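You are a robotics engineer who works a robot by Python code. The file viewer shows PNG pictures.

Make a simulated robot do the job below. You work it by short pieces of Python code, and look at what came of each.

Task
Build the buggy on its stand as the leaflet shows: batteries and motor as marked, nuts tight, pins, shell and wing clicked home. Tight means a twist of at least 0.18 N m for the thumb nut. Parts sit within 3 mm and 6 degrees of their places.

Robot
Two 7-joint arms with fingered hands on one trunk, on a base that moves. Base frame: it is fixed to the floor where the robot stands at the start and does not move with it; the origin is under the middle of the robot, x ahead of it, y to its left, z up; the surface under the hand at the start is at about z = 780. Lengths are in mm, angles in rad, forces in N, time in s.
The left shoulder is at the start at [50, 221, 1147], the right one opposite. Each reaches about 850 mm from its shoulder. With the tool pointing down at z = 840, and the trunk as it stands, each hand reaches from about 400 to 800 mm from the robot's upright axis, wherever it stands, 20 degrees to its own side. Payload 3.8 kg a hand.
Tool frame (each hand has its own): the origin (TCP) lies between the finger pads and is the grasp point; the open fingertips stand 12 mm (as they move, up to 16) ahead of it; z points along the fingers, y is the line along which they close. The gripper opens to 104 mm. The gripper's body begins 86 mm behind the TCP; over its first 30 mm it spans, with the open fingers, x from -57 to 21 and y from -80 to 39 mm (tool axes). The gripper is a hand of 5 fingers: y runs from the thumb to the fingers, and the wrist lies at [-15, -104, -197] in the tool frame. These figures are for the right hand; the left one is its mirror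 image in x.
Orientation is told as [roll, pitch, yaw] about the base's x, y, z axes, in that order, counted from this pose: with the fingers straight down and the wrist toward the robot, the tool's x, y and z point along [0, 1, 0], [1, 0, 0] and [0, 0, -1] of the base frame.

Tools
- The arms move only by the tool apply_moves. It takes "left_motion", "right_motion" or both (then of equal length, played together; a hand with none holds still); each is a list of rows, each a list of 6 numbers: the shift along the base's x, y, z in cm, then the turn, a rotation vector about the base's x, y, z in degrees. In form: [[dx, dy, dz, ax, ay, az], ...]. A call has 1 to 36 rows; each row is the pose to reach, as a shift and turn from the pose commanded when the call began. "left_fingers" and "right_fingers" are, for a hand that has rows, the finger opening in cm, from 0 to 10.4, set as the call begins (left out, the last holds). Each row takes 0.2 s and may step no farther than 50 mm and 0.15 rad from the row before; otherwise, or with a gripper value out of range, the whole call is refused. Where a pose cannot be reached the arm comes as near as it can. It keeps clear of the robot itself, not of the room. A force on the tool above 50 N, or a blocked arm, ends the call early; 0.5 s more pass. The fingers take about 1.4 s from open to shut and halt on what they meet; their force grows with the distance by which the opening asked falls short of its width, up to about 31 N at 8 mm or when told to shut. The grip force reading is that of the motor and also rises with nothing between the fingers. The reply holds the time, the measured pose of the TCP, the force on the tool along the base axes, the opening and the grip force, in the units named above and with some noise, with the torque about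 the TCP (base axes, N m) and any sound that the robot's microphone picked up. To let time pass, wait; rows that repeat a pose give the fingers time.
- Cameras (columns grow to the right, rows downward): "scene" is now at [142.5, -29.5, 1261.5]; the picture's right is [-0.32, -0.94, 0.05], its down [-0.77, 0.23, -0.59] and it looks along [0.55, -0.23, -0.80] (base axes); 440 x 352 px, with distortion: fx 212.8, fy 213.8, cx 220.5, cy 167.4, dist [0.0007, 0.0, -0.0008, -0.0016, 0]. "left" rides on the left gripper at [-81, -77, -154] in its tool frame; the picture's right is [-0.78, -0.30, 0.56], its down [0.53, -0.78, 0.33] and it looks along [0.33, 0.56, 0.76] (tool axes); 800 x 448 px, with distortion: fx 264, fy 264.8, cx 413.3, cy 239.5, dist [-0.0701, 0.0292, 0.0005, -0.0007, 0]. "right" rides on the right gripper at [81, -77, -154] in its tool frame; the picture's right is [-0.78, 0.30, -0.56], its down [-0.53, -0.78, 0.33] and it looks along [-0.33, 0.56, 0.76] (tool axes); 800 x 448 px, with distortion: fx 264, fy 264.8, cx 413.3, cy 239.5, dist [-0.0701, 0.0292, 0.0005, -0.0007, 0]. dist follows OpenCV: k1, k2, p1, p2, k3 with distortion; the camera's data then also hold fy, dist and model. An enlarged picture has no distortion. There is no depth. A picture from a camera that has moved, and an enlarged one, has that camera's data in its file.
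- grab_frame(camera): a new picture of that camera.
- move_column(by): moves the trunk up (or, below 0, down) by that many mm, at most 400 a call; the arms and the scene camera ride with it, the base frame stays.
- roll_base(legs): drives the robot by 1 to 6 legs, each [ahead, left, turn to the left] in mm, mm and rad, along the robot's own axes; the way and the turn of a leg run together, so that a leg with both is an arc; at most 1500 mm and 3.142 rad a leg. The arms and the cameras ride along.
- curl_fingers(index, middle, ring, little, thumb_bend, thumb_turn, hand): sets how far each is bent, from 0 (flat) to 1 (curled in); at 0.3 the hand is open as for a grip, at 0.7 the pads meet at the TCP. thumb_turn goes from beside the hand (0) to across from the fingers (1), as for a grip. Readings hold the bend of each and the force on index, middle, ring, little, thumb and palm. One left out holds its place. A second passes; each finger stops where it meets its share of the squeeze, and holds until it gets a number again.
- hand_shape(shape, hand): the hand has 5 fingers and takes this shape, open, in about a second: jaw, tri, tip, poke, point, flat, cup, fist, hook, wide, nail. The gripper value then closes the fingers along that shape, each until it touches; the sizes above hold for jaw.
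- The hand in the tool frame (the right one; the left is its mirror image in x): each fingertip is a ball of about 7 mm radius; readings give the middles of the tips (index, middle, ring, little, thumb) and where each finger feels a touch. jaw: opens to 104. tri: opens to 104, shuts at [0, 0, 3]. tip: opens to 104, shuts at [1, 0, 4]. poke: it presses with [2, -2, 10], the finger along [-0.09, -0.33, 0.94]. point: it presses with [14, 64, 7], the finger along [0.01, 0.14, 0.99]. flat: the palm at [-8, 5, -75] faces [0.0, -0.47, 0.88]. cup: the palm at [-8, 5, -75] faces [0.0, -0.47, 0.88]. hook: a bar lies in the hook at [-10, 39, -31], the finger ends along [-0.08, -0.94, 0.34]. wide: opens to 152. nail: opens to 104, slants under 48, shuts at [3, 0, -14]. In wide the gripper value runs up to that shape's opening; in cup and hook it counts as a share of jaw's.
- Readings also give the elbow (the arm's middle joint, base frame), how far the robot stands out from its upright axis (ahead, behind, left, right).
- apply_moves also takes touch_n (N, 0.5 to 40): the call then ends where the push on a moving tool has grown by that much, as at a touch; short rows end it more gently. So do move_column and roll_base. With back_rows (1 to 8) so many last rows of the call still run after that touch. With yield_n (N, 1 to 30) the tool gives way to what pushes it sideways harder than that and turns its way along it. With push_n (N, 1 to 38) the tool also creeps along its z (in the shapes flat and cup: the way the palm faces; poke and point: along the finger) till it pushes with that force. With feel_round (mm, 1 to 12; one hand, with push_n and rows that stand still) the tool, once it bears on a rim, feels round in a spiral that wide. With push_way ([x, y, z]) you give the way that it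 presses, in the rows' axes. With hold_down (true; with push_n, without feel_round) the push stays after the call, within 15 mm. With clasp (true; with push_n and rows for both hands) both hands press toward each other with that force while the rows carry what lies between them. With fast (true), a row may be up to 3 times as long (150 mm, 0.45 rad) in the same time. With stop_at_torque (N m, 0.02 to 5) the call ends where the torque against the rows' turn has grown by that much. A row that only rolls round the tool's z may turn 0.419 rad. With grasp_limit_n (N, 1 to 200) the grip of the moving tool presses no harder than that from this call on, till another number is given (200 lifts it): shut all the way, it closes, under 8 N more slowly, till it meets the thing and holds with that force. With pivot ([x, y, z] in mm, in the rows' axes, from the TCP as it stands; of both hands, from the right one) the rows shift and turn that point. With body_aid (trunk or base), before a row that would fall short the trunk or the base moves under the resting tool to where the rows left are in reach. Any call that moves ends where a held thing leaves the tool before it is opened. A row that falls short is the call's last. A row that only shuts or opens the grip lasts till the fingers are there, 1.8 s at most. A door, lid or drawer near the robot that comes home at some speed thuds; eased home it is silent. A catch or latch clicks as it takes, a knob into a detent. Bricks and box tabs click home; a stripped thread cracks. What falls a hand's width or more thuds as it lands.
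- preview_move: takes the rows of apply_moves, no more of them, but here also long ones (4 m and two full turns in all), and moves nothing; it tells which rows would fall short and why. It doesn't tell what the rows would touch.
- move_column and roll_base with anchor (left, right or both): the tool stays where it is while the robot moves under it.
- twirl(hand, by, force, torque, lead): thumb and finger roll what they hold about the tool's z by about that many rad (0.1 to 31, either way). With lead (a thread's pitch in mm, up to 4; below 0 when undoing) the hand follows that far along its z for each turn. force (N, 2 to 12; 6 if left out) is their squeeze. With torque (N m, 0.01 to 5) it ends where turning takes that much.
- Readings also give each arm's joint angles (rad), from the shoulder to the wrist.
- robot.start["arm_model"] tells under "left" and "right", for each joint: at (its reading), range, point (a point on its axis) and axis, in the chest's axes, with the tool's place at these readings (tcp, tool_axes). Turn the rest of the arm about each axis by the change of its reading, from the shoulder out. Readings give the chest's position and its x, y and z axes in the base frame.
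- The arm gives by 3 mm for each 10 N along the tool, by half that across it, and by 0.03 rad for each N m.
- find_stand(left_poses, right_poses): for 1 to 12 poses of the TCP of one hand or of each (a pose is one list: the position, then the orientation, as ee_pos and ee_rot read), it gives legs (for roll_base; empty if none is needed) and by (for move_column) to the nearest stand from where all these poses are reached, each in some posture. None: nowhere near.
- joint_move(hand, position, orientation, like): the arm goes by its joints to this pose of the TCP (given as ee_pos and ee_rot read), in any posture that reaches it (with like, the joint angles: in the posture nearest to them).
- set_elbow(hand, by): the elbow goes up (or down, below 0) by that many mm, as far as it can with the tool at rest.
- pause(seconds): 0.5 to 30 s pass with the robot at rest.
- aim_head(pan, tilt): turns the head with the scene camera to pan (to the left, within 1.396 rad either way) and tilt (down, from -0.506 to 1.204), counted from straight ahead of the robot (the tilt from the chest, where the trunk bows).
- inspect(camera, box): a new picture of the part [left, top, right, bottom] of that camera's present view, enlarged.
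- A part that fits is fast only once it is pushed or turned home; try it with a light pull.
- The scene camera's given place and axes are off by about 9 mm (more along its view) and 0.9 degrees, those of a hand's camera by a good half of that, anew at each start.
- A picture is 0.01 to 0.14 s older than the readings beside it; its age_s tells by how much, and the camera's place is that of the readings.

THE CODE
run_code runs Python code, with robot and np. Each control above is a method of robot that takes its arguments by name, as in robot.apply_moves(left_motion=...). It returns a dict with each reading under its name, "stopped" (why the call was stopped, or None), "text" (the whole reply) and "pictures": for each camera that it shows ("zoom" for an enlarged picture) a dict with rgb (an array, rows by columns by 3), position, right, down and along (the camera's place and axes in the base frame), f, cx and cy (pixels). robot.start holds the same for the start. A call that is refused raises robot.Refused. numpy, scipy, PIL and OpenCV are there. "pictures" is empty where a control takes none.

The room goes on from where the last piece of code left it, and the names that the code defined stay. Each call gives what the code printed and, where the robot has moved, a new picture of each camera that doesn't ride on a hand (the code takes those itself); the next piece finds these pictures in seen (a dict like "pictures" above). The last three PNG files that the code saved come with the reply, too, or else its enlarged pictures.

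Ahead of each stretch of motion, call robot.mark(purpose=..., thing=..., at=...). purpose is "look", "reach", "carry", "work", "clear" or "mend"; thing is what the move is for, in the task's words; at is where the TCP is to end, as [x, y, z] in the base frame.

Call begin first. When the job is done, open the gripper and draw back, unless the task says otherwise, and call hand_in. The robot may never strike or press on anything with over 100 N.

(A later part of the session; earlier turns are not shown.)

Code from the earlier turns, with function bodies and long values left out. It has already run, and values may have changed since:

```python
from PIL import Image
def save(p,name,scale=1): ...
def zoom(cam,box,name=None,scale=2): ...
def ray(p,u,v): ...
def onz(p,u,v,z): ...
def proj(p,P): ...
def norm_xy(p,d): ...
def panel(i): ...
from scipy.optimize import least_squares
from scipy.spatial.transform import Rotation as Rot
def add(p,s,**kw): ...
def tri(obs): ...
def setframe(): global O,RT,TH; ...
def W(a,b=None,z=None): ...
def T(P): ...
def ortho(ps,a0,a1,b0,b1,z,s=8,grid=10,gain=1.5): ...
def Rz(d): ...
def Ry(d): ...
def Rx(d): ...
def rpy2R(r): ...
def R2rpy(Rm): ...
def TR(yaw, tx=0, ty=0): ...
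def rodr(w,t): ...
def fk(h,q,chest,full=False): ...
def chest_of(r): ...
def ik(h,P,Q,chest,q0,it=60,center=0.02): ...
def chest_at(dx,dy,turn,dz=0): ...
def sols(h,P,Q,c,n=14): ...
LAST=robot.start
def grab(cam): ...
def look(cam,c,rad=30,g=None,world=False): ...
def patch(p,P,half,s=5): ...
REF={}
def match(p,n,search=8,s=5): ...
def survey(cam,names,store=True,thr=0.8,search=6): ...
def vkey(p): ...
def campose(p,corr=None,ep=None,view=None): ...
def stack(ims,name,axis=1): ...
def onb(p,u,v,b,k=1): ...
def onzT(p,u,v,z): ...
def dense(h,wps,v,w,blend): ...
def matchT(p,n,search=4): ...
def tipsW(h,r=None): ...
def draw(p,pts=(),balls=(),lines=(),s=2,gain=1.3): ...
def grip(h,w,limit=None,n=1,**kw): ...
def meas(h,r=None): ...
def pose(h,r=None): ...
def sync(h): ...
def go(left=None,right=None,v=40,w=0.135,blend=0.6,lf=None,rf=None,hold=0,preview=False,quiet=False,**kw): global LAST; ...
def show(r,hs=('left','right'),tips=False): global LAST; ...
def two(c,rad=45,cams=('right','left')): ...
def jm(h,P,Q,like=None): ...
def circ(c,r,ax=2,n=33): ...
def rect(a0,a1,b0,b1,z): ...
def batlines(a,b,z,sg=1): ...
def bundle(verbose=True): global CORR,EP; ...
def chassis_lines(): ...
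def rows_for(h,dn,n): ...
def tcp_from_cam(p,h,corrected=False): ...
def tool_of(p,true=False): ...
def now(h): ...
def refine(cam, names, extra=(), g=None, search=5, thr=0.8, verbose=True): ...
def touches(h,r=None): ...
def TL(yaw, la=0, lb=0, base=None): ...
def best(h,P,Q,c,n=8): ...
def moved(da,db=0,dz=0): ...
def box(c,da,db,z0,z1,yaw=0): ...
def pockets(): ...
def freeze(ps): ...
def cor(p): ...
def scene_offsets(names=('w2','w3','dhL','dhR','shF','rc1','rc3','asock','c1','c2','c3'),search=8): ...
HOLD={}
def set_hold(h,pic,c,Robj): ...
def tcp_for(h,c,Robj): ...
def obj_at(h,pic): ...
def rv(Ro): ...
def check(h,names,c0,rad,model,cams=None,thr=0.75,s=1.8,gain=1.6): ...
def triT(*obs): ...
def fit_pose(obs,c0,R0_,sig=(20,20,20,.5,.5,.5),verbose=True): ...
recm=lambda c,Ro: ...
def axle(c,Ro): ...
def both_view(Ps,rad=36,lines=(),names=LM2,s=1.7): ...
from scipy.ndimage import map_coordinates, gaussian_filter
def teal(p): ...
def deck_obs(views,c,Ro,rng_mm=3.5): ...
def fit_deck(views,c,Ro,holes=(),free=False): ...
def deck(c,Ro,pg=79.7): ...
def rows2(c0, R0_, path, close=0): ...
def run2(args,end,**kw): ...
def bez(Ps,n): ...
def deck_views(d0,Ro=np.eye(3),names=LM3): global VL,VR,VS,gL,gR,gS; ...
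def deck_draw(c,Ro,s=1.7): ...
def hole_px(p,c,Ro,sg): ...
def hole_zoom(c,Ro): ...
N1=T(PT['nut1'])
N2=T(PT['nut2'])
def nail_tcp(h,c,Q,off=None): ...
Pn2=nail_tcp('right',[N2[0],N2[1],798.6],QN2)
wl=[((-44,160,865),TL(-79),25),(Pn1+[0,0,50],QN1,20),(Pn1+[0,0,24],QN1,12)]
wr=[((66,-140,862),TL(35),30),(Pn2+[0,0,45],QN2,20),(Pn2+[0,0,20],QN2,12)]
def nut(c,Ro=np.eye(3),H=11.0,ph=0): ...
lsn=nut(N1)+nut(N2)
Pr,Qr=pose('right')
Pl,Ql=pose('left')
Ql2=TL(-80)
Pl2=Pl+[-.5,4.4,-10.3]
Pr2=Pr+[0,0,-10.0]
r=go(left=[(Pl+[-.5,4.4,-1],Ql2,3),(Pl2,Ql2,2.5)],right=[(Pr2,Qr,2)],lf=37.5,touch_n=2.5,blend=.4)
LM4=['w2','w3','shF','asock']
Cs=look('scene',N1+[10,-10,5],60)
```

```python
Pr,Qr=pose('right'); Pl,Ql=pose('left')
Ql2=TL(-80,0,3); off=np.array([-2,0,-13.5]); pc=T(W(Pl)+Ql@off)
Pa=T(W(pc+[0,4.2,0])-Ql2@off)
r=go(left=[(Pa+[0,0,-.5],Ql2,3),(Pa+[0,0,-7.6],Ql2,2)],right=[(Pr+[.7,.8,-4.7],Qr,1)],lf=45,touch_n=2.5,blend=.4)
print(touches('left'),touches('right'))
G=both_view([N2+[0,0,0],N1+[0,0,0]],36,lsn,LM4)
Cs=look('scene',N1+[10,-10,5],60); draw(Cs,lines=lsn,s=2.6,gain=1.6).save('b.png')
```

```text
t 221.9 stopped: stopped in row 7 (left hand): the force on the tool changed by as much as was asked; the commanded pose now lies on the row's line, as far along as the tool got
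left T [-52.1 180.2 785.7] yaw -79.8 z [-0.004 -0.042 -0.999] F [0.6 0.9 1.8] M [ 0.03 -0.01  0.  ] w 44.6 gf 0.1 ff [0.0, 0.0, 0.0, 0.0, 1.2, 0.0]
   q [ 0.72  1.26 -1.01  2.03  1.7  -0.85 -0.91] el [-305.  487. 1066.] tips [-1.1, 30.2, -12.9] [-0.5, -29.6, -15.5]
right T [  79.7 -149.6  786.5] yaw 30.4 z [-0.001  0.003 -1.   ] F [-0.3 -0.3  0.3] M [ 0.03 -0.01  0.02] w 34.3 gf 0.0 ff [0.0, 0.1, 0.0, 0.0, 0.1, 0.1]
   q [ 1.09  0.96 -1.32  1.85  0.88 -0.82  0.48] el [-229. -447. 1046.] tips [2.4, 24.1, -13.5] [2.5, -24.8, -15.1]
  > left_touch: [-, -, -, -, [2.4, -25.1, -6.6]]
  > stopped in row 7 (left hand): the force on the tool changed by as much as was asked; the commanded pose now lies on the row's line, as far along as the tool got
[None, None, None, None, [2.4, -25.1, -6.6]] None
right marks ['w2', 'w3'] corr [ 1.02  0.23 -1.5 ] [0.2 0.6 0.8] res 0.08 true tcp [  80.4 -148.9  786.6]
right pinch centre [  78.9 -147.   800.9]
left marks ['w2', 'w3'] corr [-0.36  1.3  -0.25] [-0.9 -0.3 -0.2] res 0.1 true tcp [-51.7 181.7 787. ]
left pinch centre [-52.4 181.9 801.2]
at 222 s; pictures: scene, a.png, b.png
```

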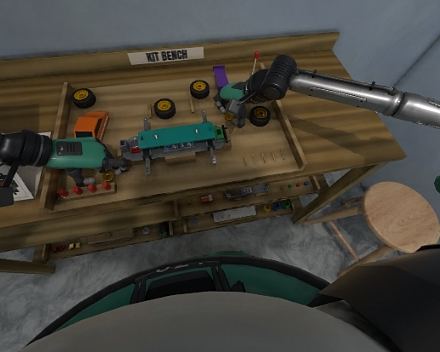

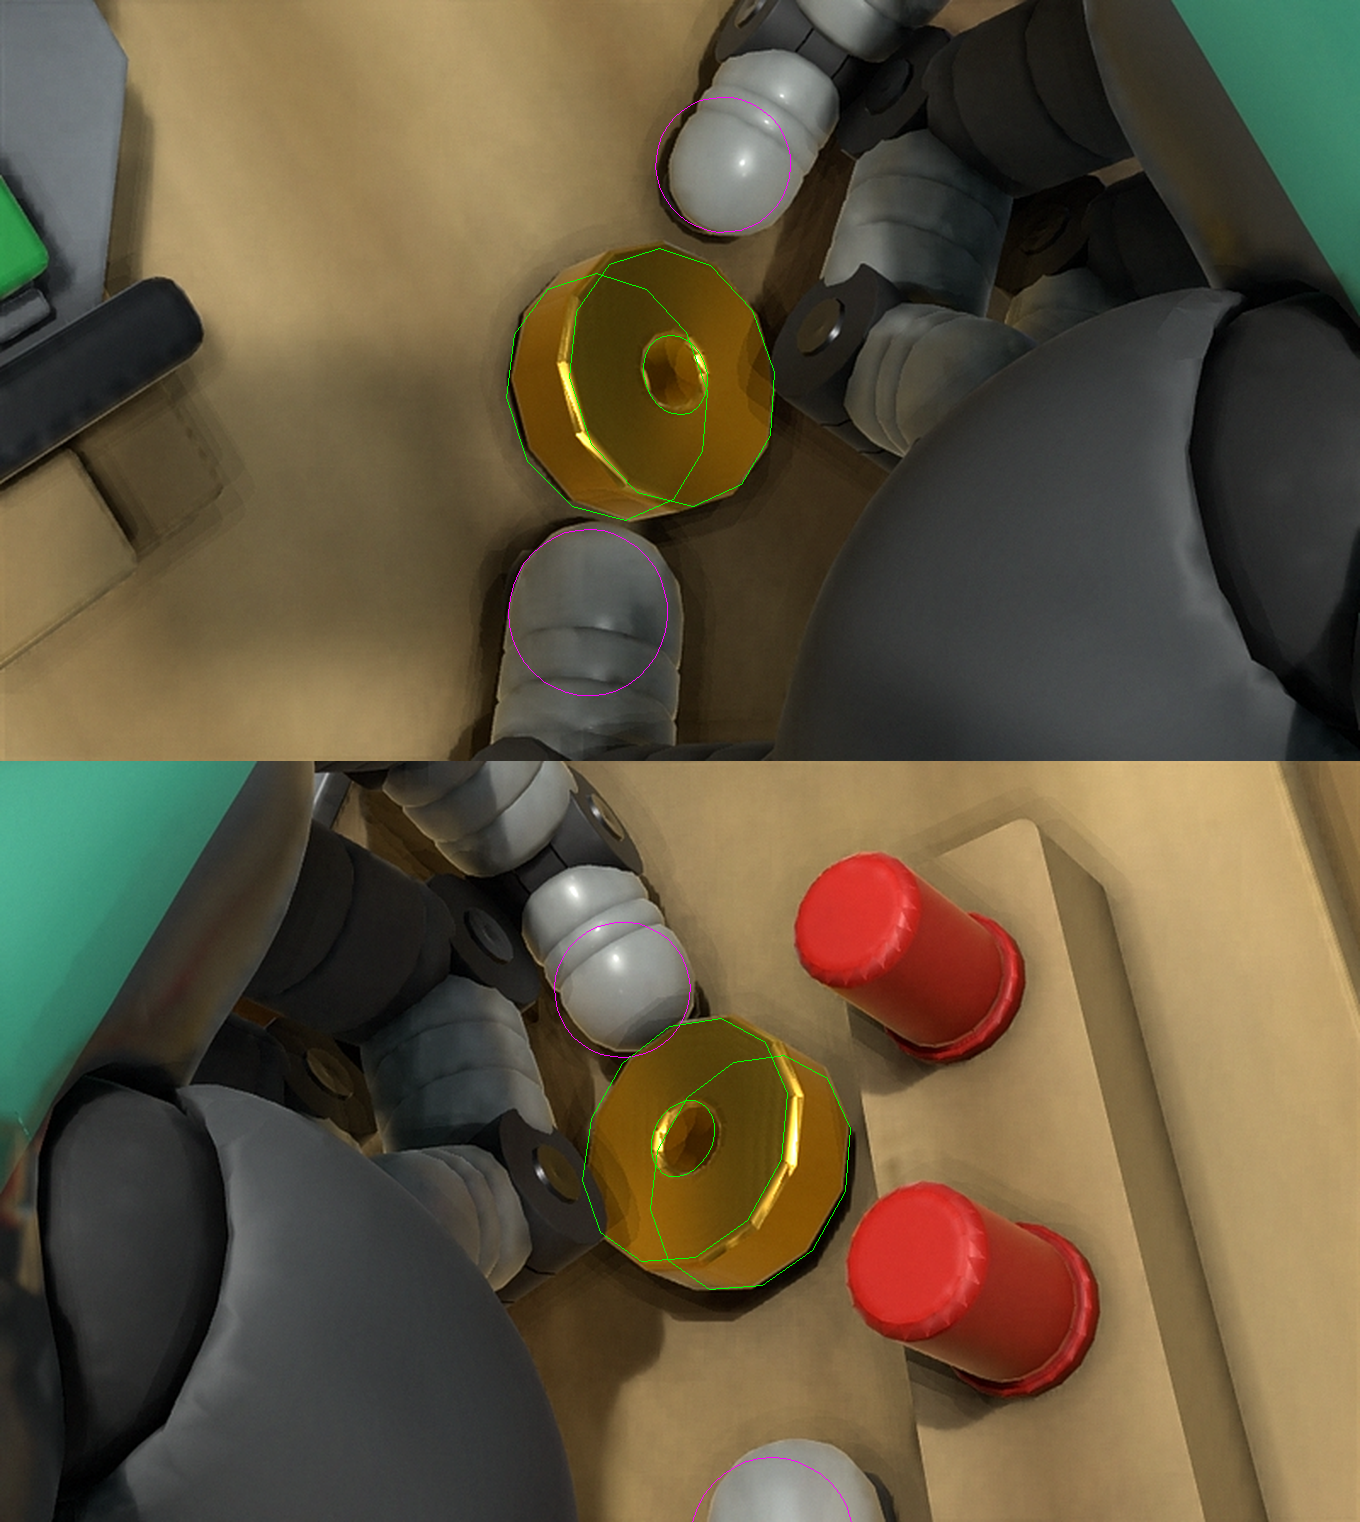

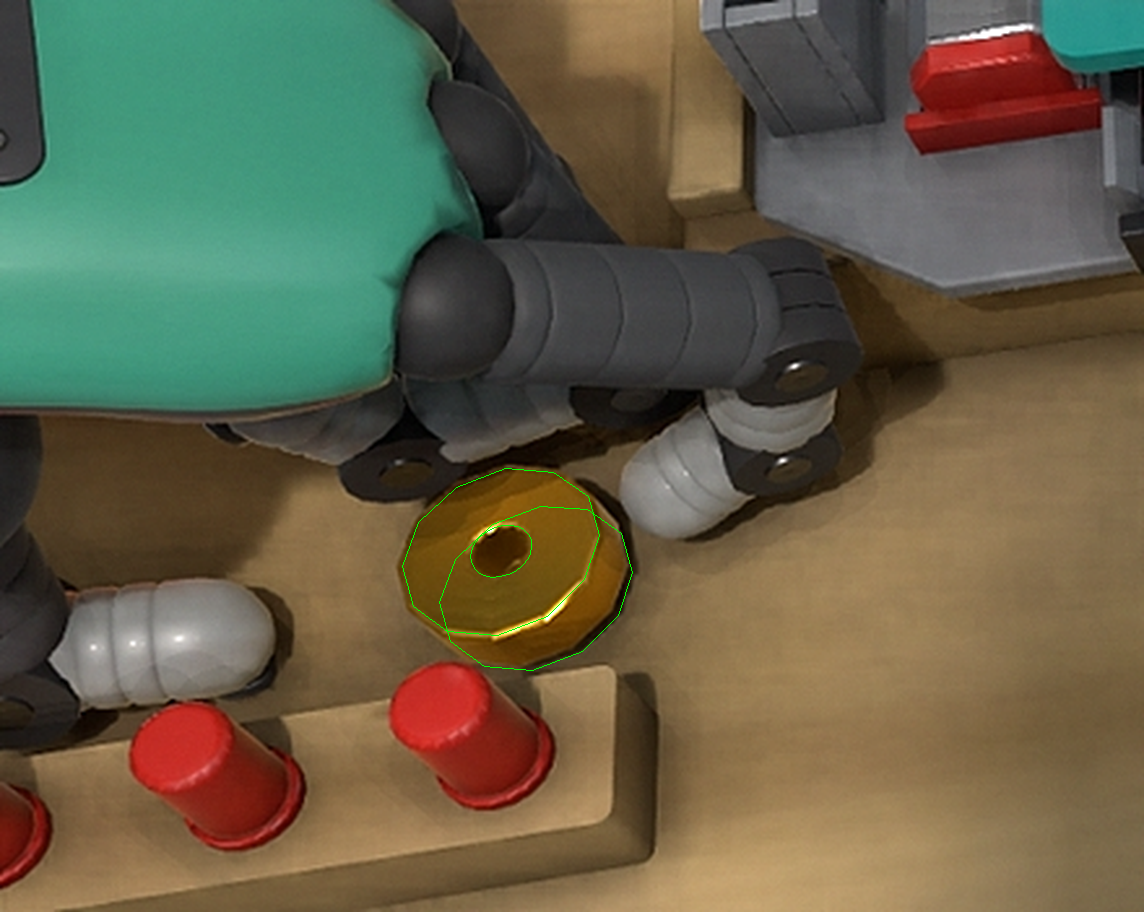

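```python
Pl,Ql=pose('left'); Pr,Qr=pose('right')
r=go(left=[(Pl+[-2.3,-.4,0],Ql,1.2)],right=[(Pr+[0,0,-.6],Qr,1)],hold=1,push_n=2.5); print(touches('left'),touches('right'))
r=robot.apply_moves(left_motion=[[0]*6]*2,right_motion=[[0]*6]*2,left_fingers=0,right_fingers=0,grasp_limit_n=6,push_n=2.5); show(r); sync('left'); sync('right')
print(touches('left'),touches('right'))
G=both_view([N2+[0,0,0],N1+[0,6,0]],36,lsn,LM4)
Cs=look('scene',N1+[0,5,5],50); draw(Cs,lines=lsn,s=2.4,gain=1.6).save('b.png')
```

```text
t 223.6 stopped: None
left T [-55.5 179.6 787.5] yaw -79.7 z [-0.002 -0.048 -0.999] F [ 0.7 -0.2  3.8] M [ 0.12  0.03 -0.01] w 44.1 gf 0.1 ff [0.0, 0.0, 0.1, 0.0, 3.4, 0.0]
   q [ 0.71  1.26 -1.    2.04  1.7  -0.84 -0.92] el [-307.  489. 1068.] tips [-1.1, 30.2, -12.9] [-0.6, -31.4, -14.7]
right T [  81.1 -149.2  785.7] yaw 30.4 z [ 0.001  0.004 -1.   ] F [ 0.1 -0.2  4. ] M [ 0.02 -0.07 -0.01] w 35.0 gf 0.0 ff [3.0, 0.0, 0.1, 0.0, 0.0, 0.1]
   q [ 1.09  0.95 -1.32  1.85  0.87 -0.81  0.48] el [-229. -444. 1047.] tips [2.4, 24.1, -13.5] [1.2, -26.4, -15.0]
  > left_touch: [-, -, -, -, [2.7, -25.7, -6.0]]
  > right_touch: [[5.4, 20.0, -7.1], -, -, -, -]
[None, None, None, None, [2.7, -25.7, -6.0]] [[5.4, 20.0, -7.1], None, None, None, None]
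t 226.3 stopped: None
left T [-55.5 179.2 786.1] yaw -79.7 z [-0.004 -0.05  -0.999] F [0.2 0.6 1.3] M [0.03 0.01 0.01] w 17.4 gf 5.8 ff [7.3, 0.0, 0.0, 0.0, 9.4, 0.0]
   q [ 0.71  1.26 -1.    2.03  1.7  -0.84 -0.92] el [-310.  490. 1069.] tips [-3.0, 8.9, -13.4] [-1.7, -24.9, -15.0]
right T [  81.1 -149.4  785.7] yaw 30.4 z [-0.001  0.003 -1.   ] F [1.1 0.5 3.6] M [ 0.   -0.01  0.  ] w 19.7 gf 6.3 ff [8.3, 0.0, 0.1, 0.1, 5.8, 0.0]
   q [ 1.09  0.95 -1.32  1.85  0.88 -0.81  0.48] el [-229. -444. 1047.] tips [3.5, 17.0, -13.8] [2.0, -18.4, -15.3]
  > left_touch: [[-3.7, 5.0, -12.9], -, -, -, [-1.3, -19.9, -13.6]]
  > right_touch: [[3.5, 13.4, -12.3], -, -, -, [3.8, -13.4, -15.3]]
[[-3.7, 5.0, -12.9], None, None, None, [-1.3, -19.9, -13.6]] [[3.5, 13.4, -12.3], None, None, None, [3.8, -13.4, -15.3]]
right marks ['w2', 'w3'] corr [-0.55 -0.16  0.39] [ 0.  -0.6 -0. ] res 0.05 true tcp [  80.6 -148.8  784.9]
right pinch centre [  78.6 -146.9  799.5]
left marks ['w2', 'w3'] corr [-0.63  1.41 -0.36] [-1.1 -0.5 -0.2] res 0.09 true tcp [-54.6 180.9 786.8]
left pinch centre [-58.3 189.  800.7]
at 226 s; pictures: scene, a.png, b.png
```

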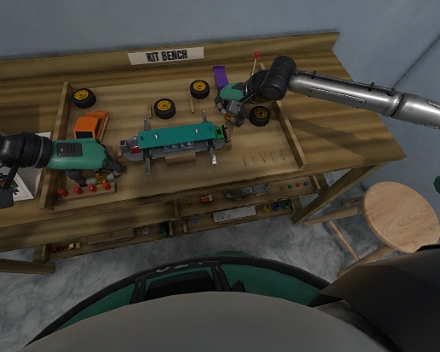

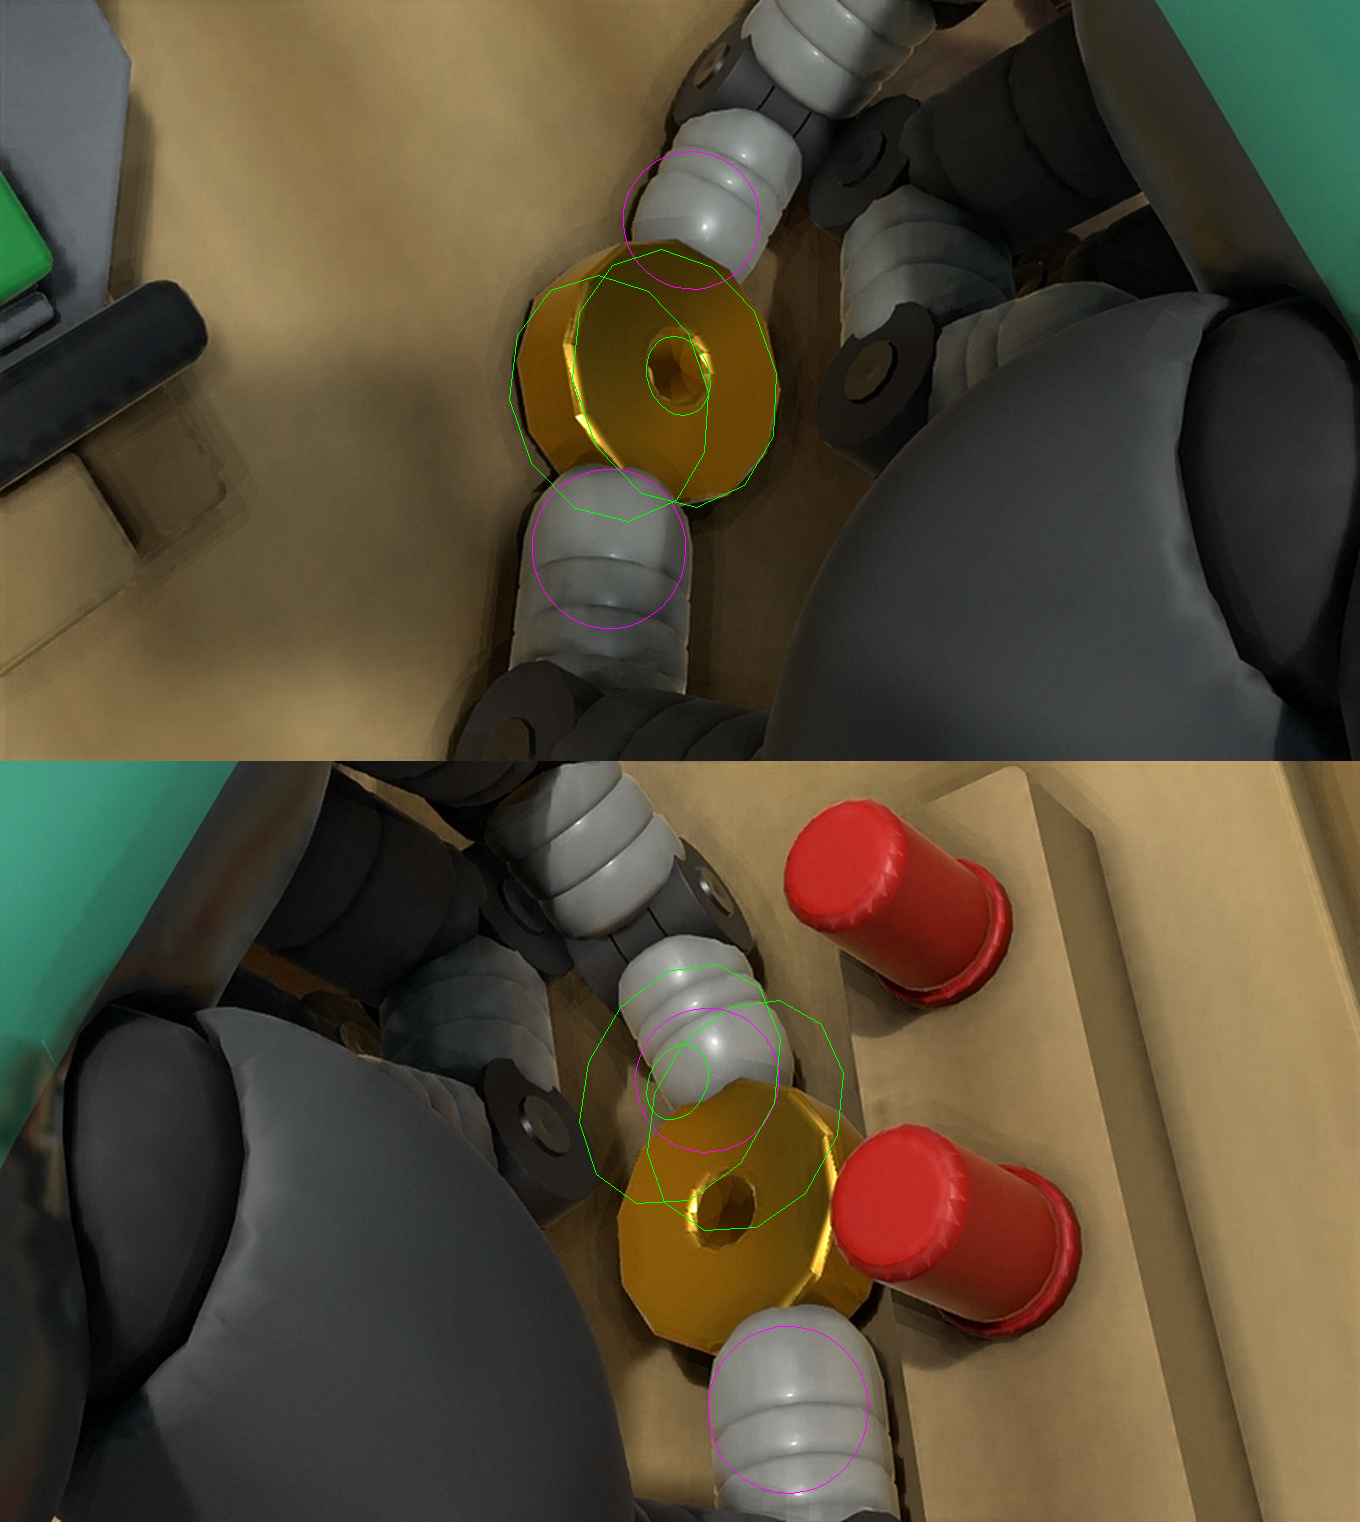

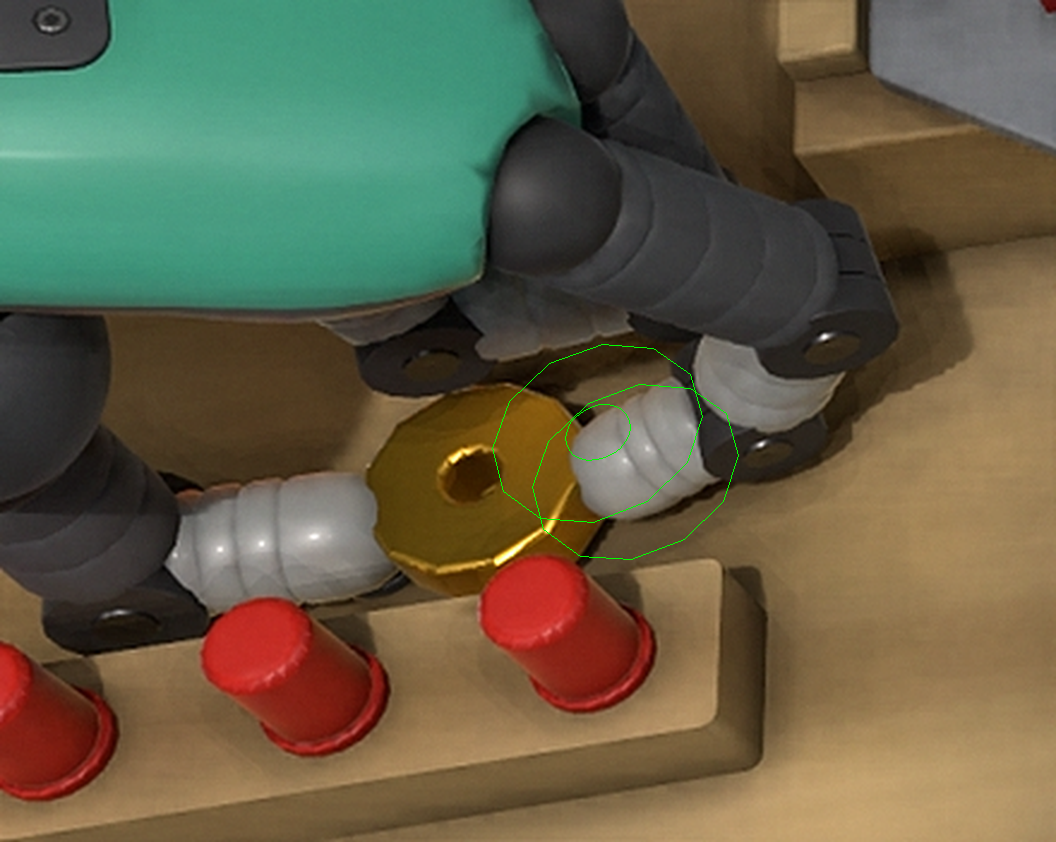

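```python
robot.mark(purpose='carry',thing='thumb nuts',at=W([1.5,-49.7,858]).tolist())
Pl,Ql=pose('left'); Pr,Qr=pose('right')
r=go(left=[(Pl+[0,0,8],Ql,6),(Pl+[2,0,44],Ql,12)],right=[(Pr+[0,0,8],Qr,6),(Pr+[-2,2,44],Qr,12)]); print(touches('left'),touches('right'))
from scipy.spatial import ConvexHull
def fit_hull(views,X,c,Ro,score,ok_out,rngs=(3,1.5,1),sig=(10,10,10,.2,.2,.2),th=None,step=.8,verbose=True):
    # fit a convex body (vertices X) to colour silhouettes
    for rg in rngs:
        obs=[]
        for p in views:
            q=cor(p); a=gaussian_filter(p['rgb'].astype(float),(.6,.6,0)); sc=score(a); H_,W_=sc.shape
            Pw=W(c+X@Ro.T); uv=proj(q,Pw); k=q['f']/((Pw.mean(0)-q['position'])@q['along']); hv=ConvexHull(uv).vertices
            for i,j in zip(hv,np.roll(hv,-1)):
                e=uv[j]-uv[i]; L_=np.linalg.norm(e); n=np.array([e[1],-e[0]])/L_
                m=int(L_/k/step+.5)
                for s in (np.arange(m)+.5)/max(m,1):
                    d=np.linspace(-rg,rg,41); pts=uv[i]+s*e+d[:,None]*k*n
                    if pts.min()<2 or pts[:,0].max()>W_-3 or pts[:,1].max()>H_-3: continue
                    v=map_coordinates(sc,[pts[:,1],pts[:,0]],order=1); ins,out=v[:3].mean(),v[-3:].mean()
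                    col=np.array([map_coordinates(a[...,z],[pts[-3:,1],pts[-3:,0]],order=1).mean() for z in range(3)])
                    if ins<th[0] or out>th[1] or not ok_out(col): continue
                    t_=(ins+out)/2; ii=np.nonzero(v>t_)[0][-1]
                    if ii>=40: continue
                    f=(v[ii]-t_)/(v[ii]-v[ii+1]); obs.append((q,i,j,pts[ii]+f*(pts[ii+1]-pts[ii]),k,id(p)))
        def res(x):
            Pw=W(c+x[:3]+X@(Rot.from_rotvec(x[3:]).as_matrix()@Ro).T); U={}; out=[]
            for q,i,j,pt,k,key in obs:
                if key not in U: U[key]=proj(q,Pw)
                u_=U[key]; e=u_[j]-u_[i]; out.append((e[1]*(pt-u_[i])[0]-e[0]*(pt-u_[i])[1])/np.linalg.norm(e)/k/.2)
            return np.r_[out,x/np.array(sig)]
        s=least_squares(res,np.zeros(6),loss='soft_l1'); c=c+s.x[:3]; Ro=Rot.from_rotvec(s.x[3:]).as_matrix()@Ro
    if verbose: print('fit',c.round(2),'axis',Ro[:,2].round(3),'rot',np.degrees(Rot.from_matrix(Ro).as_rotvec()).round(1),'n',[sum(o[5]==id(p) for o in obs) for p in views],'rms',(np.sqrt(np.mean(s.fun[:-6]**2))*.2).round(2))
    return c,Ro
t12=np.arange(12)*np.pi/6
XN=np.vstack([np.c_[r_*np.cos(t12),r_*np.sin(t12),z+0*t12] for r_,z in ((12.2,0),(12.6,-.5),(12.6,-10),(12.2,-10.5))])
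brass=lambda a:1-(a[...,2]+3)/(a[...,0]+6)
notfinger=lambda col: (col.max()-col.min())/(col.max()+5)>.22
def nut_views(h,rad=26):
    oh='left' if h=='right' else 'right'; g=refine(h,LM4,thr=.8); P,Q=tool_of(g,True); ti=np.array(LAST[h+'_fingertips']); c=T(P+Q@((ti[0]+ti[4])/2+[0,0,-2.5]))
    return g,c,[v for v in (look(h,c,rad,g),look('scene',c,rad),look(oh,c,rad)) if v]
NV={}
for h,y0 in (('right',8),('left',10)):
    g,c,vs=nut_views(h); c,Ro=fit_hull(vs[:2],XN,c,Rz(y0),brass,notfinger,th=(.72,.6),sig=(3,3,1,.2,.2,.3)); set_hold(h,g,c,Ro); NV[h]=(g,c,Ro,vs)
def crop(im,p,c,s,n=260):
    u0,v0=(proj(cor(p),W(c))[0]*s).astype(int); return np.array(im.crop((u0-n,v0-n,u0+n,v0+n)))
def sheet(vs,c,lines,name,mm=22,n=240,gain=1.7):
    out=[]
    for p in vs:
        q=cor(p); k=q['f']/((W(c)-q['position'])@q['along']); s=n/mm/k; out.append(crop(draw(p,lines=lines,s=s,gain=gain),p,c,s,n))
    im=np.concatenate(out,1)
    if name: Image.fromarray(im).save(name)
    return im
for h,nm in (('right','a.png'),('left','b.png')):
    g,c,Ro,vs=NV[h]; sheet(vs,c-[0,0,4],nut(c,Ro,10.5),nm)
```

```text
t 228.1 stopped: None
left T [-54.1 179.1 828.3] yaw -79.7 z [-0.004 -0.05  -0.999] F [ 0.2  0.2 -0.5] M [-0.02  0.    0.02] w 17.2 gf 6.0 ff [7.2, 0.0, 0.0, 0.0, 7.1, 0.1]
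   q [ 0.75  1.31 -0.95  2.1   1.74 -0.9  -0.86] el [-312.  492. 1083.] tips [-3.0, 8.9, -13.4] [-1.7, -24.9, -15.0]
right T [  77.3 -147.8  827.5] yaw 30.3 z [-0.002  0.003 -1.   ] F [ 0.6 -0.6 -0.4] M [ 0.02  0.01 -0.03] w 19.4 gf 5.4 ff [5.7, 0.0, 0.0, 0.0, 5.8, 0.0]
   q [ 1.14  0.98 -1.28  1.92  0.94 -0.9   0.48] el [-228. -453. 1061.] tips [3.5, 17.0, -13.8] [2.6, -18.2, -14.8]
  > left_touch: [[-4.1, 5.2, -13.3], -, -, -, [-2.6, -19.0, -14.1]]
  > right_touch: [[1.5, 12.2, -13.8], -, -, -, [3.7, -12.9, -14.6]]
[[-4.1, 5.2, -13.3], None, None, None, [-2.6, -19.0, -14.1]] [[1.5, 12.2, -13.8], None, None, None, [3.7, -12.9, -14.6]]
right marks ['w2', 'w3'] corr [-0.26  0.34  0.07] [-0.3 -0.2 -0.3] res 0.02 true tcp [  78.2 -146.8  827.5]
fit [  78.21 -145.22  844.63] axis [0.081 0.013 0.997] rot [-0.1  4.7 14.5] n [71, 72] rms 0.15
in hand [  1.45   0.83 -17.16]
left marks ['w3', 'shF'] corr [-0.12  0.14  0.23] [-0.5 -0.2 -0.5] res 0.02 true tcp [-52.5 179.8 829.3]
fit [-54.86 185.99 845.9 ] axis [0.104 0.045 0.993] rot [-1.9  6.3 13.9] n [62, 48] rms 0.18
in hand [ -1.43  -5.72 -16.85]
at 228 s; pictures: scene, a.png, b.png
```

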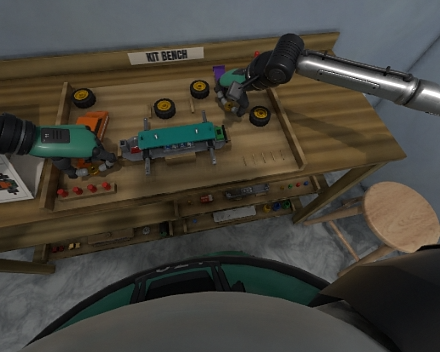

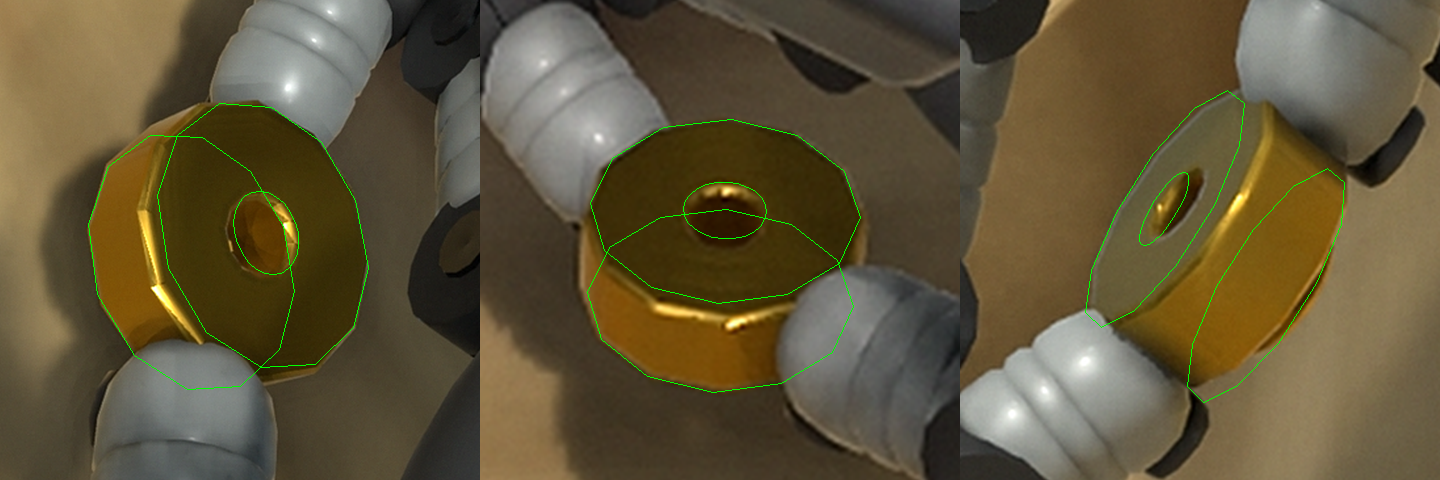

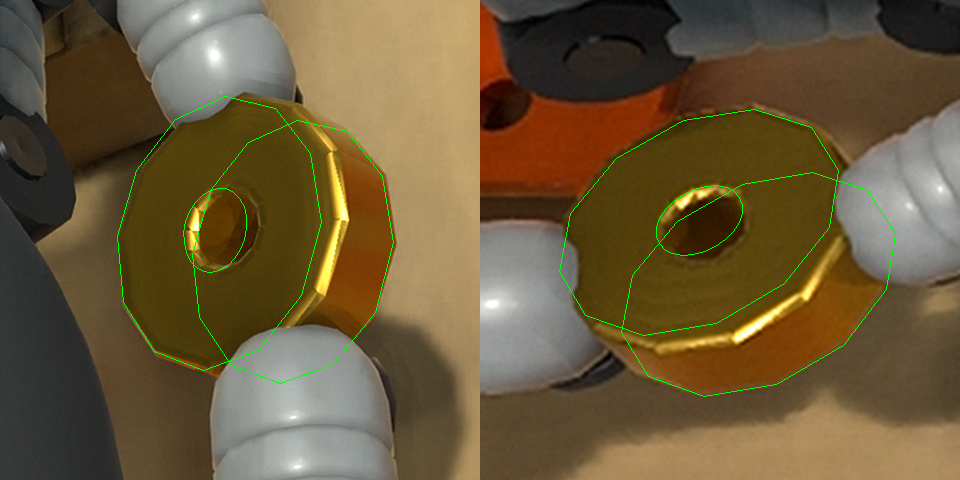

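```python
def mkXN(Hh): return np.vstack([np.c_[r_*np.cos(t12),r_*np.sin(t12),z+0*t12] for r_,z in ((12.1,0),(12.6,-.5),(12.6,-Hh+.5),(12.1,-Hh))])
def nut(c,Ro=np.eye(3),H=9.0,ph=0):
    f=lambda X:W(np.array(c)+np.array(X,float)@Ro.T); t=np.linspace(0,2*np.pi,13)+ph; t2=np.linspace(0,2*np.pi,25)
    return [f(np.c_[12.35*np.cos(t),12.35*np.sin(t),z+0*t]) for z in (-.2,-H+.2)]+[f(np.c_[3.9*np.cos(t2),3.9*np.sin(t2),0*t2])]+[f(np.c_[8*np.cos(t2),8*np.sin(t2),-11+0*t2])]
for Hh in (8,9):
    for h in ('right','left'):
        g,c,Ro,vs=NV[h]; c,Ro=fit_hull(vs[:2],mkXN(Hh),c,Ro,brass,notfinger,th=(.72,.6),sig=(3,3,1,.2,.2,.3)); NV[h+str(Hh)]=(g,c,Ro,vs)
for h,nm in (('right','a.png'),('left','b.png')):
    ims=[]
    for Hh in (8,9):
        g,c,Ro,vs=NV[h+str(Hh)]; ims.append(sheet(vs,c-[0,0,4],nut(c,Ro,Hh),None))
    stack(ims,nm,0)
```

```text
fit [  76.4  -144.67  844.54] axis [-0.095  0.082  0.992] rot [-5.5 -4.7 17.4] n [72, 68] rms 0.18
fit [-55.72 185.91 844.33] axis [-0.121  0.014  0.993] rot [-1.7 -6.8 15.2] n [64, 50] rms 0.27
fit [  77.01 -144.89  844.62] axis [-0.032  0.052  0.998] rot [-3.3 -1.4 18. ] n [73, 66] rms 0.14
fit [-55.4  186.04 844.87] axis [-0.032  0.056  0.998] rot [-3.4 -1.5 13.6] n [64, 45] rms 0.2
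at 228 s; pictures: a.png, b.png
```

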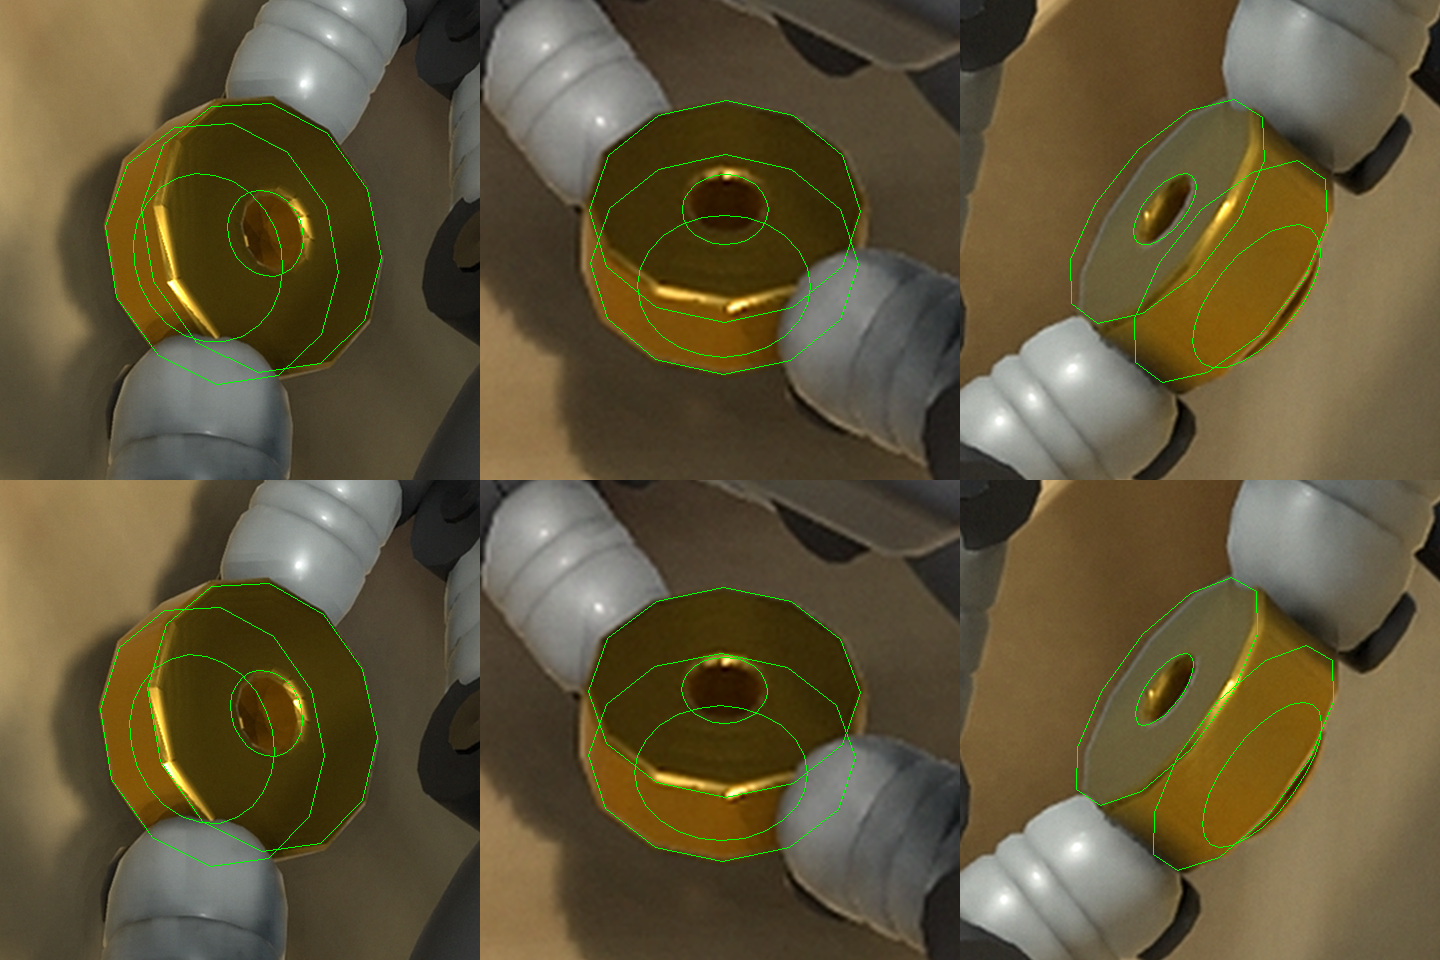

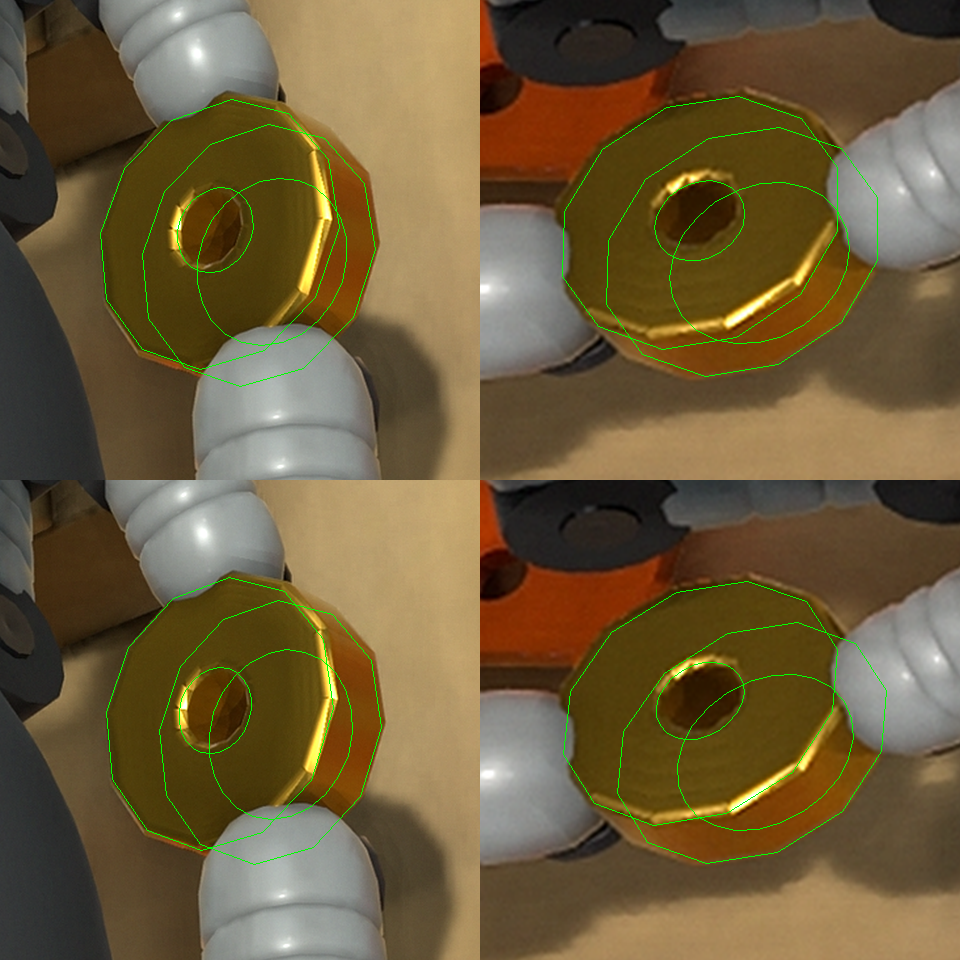

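```python
XN=mkXN(9.3)
set_hold('right',NV['right'][0],[77.2,-145,844.6],Rz(18)); set_hold('left',NV['left'][0],[-55.3,186,845],Rz(14))
YR0=50
def nut_tcp(h,c,Q): return T(W(c)-Q@HOLD[h][0])
wr=[(nut_tcp('right',c_,TL(y_)),TL(y_),v_) for c_,y_,v_ in [((62,-125,885),35,28),((10,-58,897),47,28),((0,-47.1,888),YR0,12),((0,-47.1,877.6),YR0,5)]]
wl=[(nut_tcp('left',c_,TL(y_)),TL(y_),v_) for c_,y_,v_ in [((-50,180,880),-72,15),((-36,150,897),-55,10)]]
r=go(left=wl,right=wr); print(touches('left'),touches('right'))
ST={'right':np.array([0,-47.1,863.3]),'left':np.array([0,47.1,863.3])}
def stud(c):
    t2=np.linspace(0,2*np.pi,25); return [W(np.c_[c[0]+3*np.cos(t2),c[1]+3*np.sin(t2),z+0*t2]) for z in (862.5,850.6)]
def nut_check(h,c0=None,names=LM4,mm=24):
    oh='left' if h=='right' else 'right'; g=refine(h,names,thr=.8); go_=refine(oh,names,thr=.8)
    c,Ro=obj_at(h,g); print('by hold',c.round(2),Ro[:,2].round(3)); cc=c-[0,0,10] if c0 is None else np.array(c0)
    vs=[v for v in (look(h,cc,mm+3,g),look('scene',cc,mm+3),look(oh,cc,mm+3,go_)) if v]
    a=sheet(vs,cc,nut(c,Ro,9.3)+stud(ST[h]),None,mm); b=sheet(vs,cc,[],None,mm); stack([a,b],'a.png',0)
    return g,c,Ro,vs
g,c,Ro,vs=nut_check('right')
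```

```text
in hand [  2.16   0.07 -17.12]
in hand [ -1.85  -5.85 -15.95]
t 230.8 stopped: None
left T [-30.2 144.1 879.6] yaw -54.9 z [ 0.001 -0.001 -1.   ] F [0.4 0.  0.3] M [-0.   -0.03  0.01] w 17.2 gf 6.3 ff [7.4, 0.1, 0.0, 0.1, 7.2, 0.0]
   q [ 0.86  1.26 -0.92  2.28  1.29 -0.95 -0.02] el [-293.  490. 1077.] tips [-3.0, 8.9, -13.4] [-1.7, -24.9, -15.0]
right T [  0.9 -47.9 858.2] yaw 49.6 z [ 0.    -0.001 -1.   ] F [-0.4  0.2  0. ] M [0.01 0.   0.01] w 19.7 gf 5.9 ff [6.0, 0.0, 0.0, 0.0, 6.1, 0.0]
   q [ 1.19  0.88 -1.32  2.12  0.98 -1.    0.38] el [-206. -432. 1057.] tips [3.5, 17.0, -13.8] [2.6, -18.2, -14.8]
  > left_touch: [[-4.3, 5.5, -14.0], -, -, -, [-2.4, -19.0, -13.8]]
  > right_touch: [[1.9, 11.8, -13.7], -, -, -, [4.5, -13.2, -14.4]]
[[-4.3, 5.5, -14.0], None, None, None, [-2.4, -19.0, -13.8]] [[1.9, 11.8, -13.7], None, None, None, [4.5, -13.2, -14.4]]
right marks ['shF'] corr [-0.38 -0.11 -0.23] [ 0.3 -0.5 -0.2] res 0.01 true tcp [  1.1 -47.8 857.9]
left marks ['w3', 'shF'] corr [-0.15  0.8  -0.32] [-1.   0.1  0.4] res 0.03 true tcp [-30.1 146.  881.2]
by hold [ -0.47 -46.47 875.03] [-0.005 -0.     1.   ]
at 231 s; pictures: scene, a.png
```

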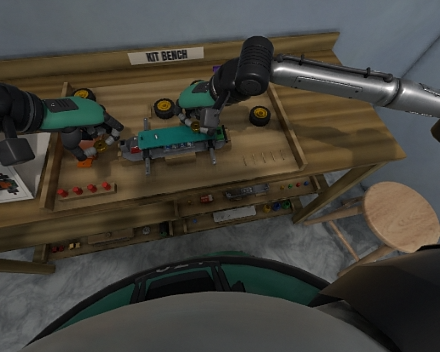

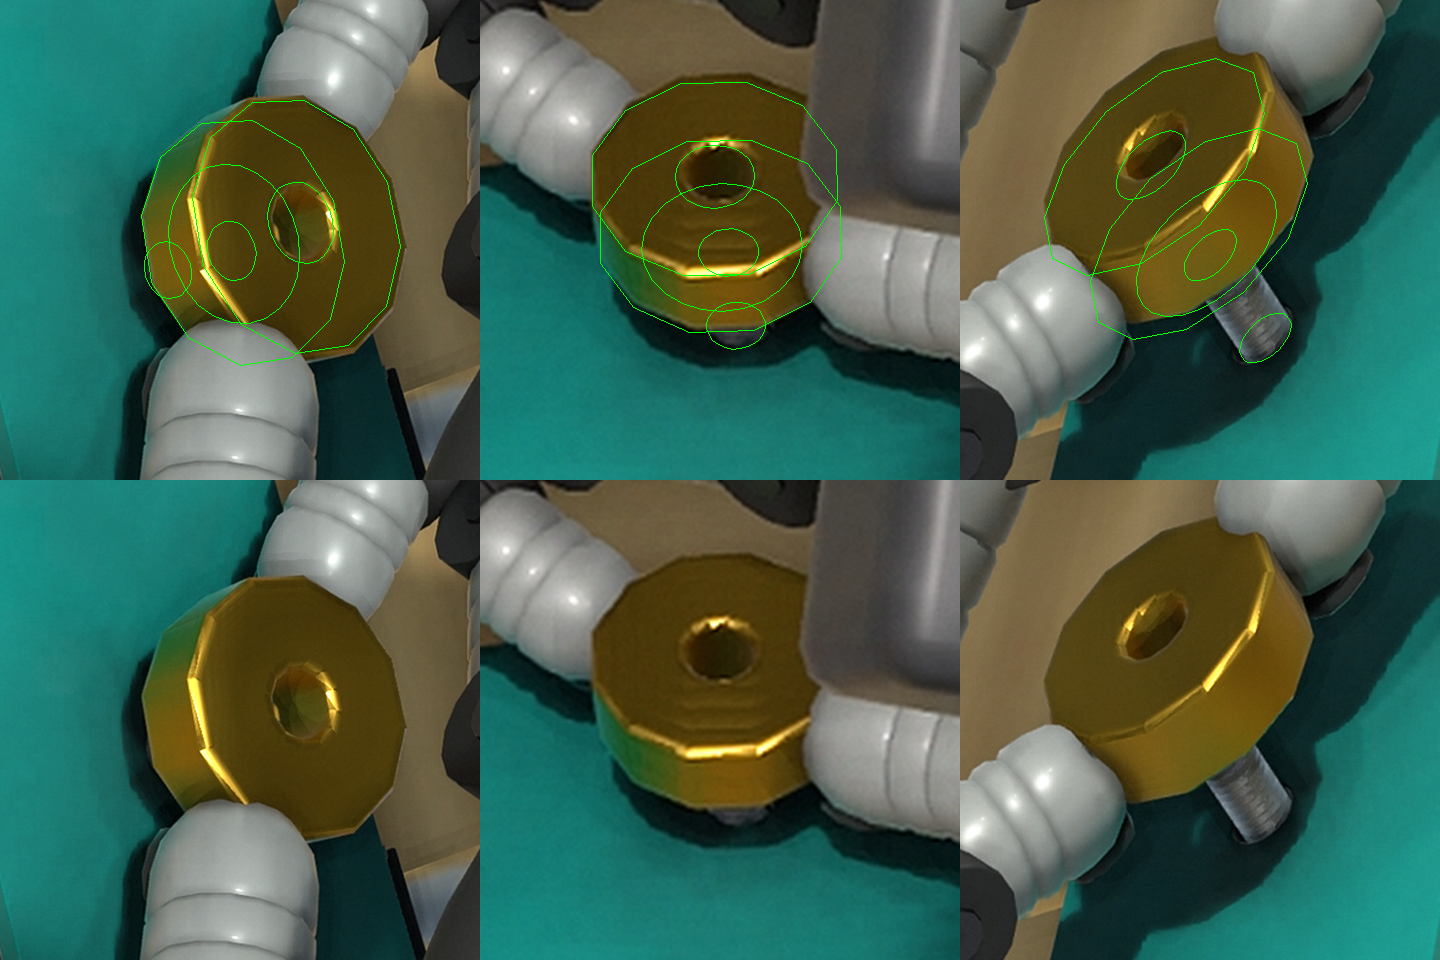

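```python
def unsheet(vs,c,pts,mm=24,n=240):
    obs=[]
    for i,(p,pt) in enumerate(zip(vs,pts)):
        if pt is None: continue
        q=cor(p); k=q['f']/((W(c)-q['position'])@q['along']); s=n/mm/k; u0,v0=(proj(q,W(c))[0]*s).astype(int)
        obs.append((p,s,pt[0]-i*2*n+u0-n,pt[1]%(2*n)+v0-n))
    X=triT(*obs); print(X.round(2),'res px',[((proj(cor(p),W(X))[0]+.5)*s-.5-[u,v]).round(1).tolist() for p,s,u,v in obs]); return X
cc=c-[0,0,10]
X=unsheet(vs,cc,[(305,222),(719,171),(1153,147)])
c2,R2=fit_hull(vs,XN*[1.02,1.02,1],X,Ro,brass,notfinger,th=(.72,.6),sig=(3,3,1,.2,.2,.3))
```

```text
[ -1.48 -46.72 876.77] res px [[-0.1, 1.7], [-1.3, 1.6], [-2.0, -0.6]]
fit [ -1.65 -46.72 876.74] axis [-0.004 -0.01   1.   ] rot [ 0.5 -0.4 38.7] n [52, 34, 65] rms 0.17
at 231 s; pictures: none, as the robot has not moved
```

```python
set_hold('right',g,[-1.55,-46.72,876.75],R2)
Pr,Qr=pose('right')
r=go(right=[(Pr+[1.55,-.5,-.4],Qr,1.5),(Pr+[1.55,-.5,-8],Qr,1.2)],touch_n=3,blend=.2); print(touches('right'))
def nut_fit(h,names=LM4,mm=24,z=None):
    g,c,Ro,vs=nut_check(h,names=names,mm=mm)
    c2,R2=fit_hull(vs,XN*[1.02,1.02,1],c,Ro,brass,notfinger,th=(.72,.6),sig=(3,3,3,.2,.2,.3)); cc=c-[0,0,10]
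    stack([sheet(vs,cc,nut(c2,R2,9.3)+stud(ST[h]),None,mm),sheet(vs,cc,[],None,mm)],'a.png',0); return g,c2,R2,vs
g,c2,R2,vs=nut_fit('right')
```

```text
in hand [  2.82  -0.81 -18.84]
t 233.0 stopped: None
right T [  2.7 -48.4 850.8] yaw 49.6 z [ 0.    -0.001 -1.   ] F [-0.6  0.  -0.3] M [-0.01  0.03 -0.01] w 19.7 gf 6.1 ff [6.1, 0.1, 0.0, 0.1, 6.1, 0.0]
   q [ 1.17  0.87 -1.32  2.1   0.97 -0.98  0.38] el [-206. -431. 1052.] tips [3.5, 17.0, -13.8] [2.6, -18.2, -14.8]
  > left_touch: [[-4.4, 5.5, -13.2], -, -, -, [-2.0, -19.3, -13.7]]
  > right_touch: [[2.1, 11.8, -13.5], -, -, -, [4.3, -13.3, -15.1]]
[[2.1, 11.8, -13.5], None, None, None, [4.3, -13.3, -15.1]]
right marks ['shF'] corr [ 0.47 -0.3  -0.03] [0.4 0.5 0.5] res 0.02 true tcp [  2.5 -48.4 850.6]
left marks ['w3', 'shF'] corr [-0.23  0.83 -0.24] [-1.1  0.1  0.6] res 0.03 true tcp [-29.8 146.4 880.7]
by hold [ -0.22 -47.25 869.48] [-0.005 -0.007  1.   ]
fit [  0.57 -47.44 868.54] axis [0.044 0.    0.999] rot [ 0.8  2.4 36.4] n [39, 25, 36] rms 0.22
at 233 s; pictures: scene, a.png
```

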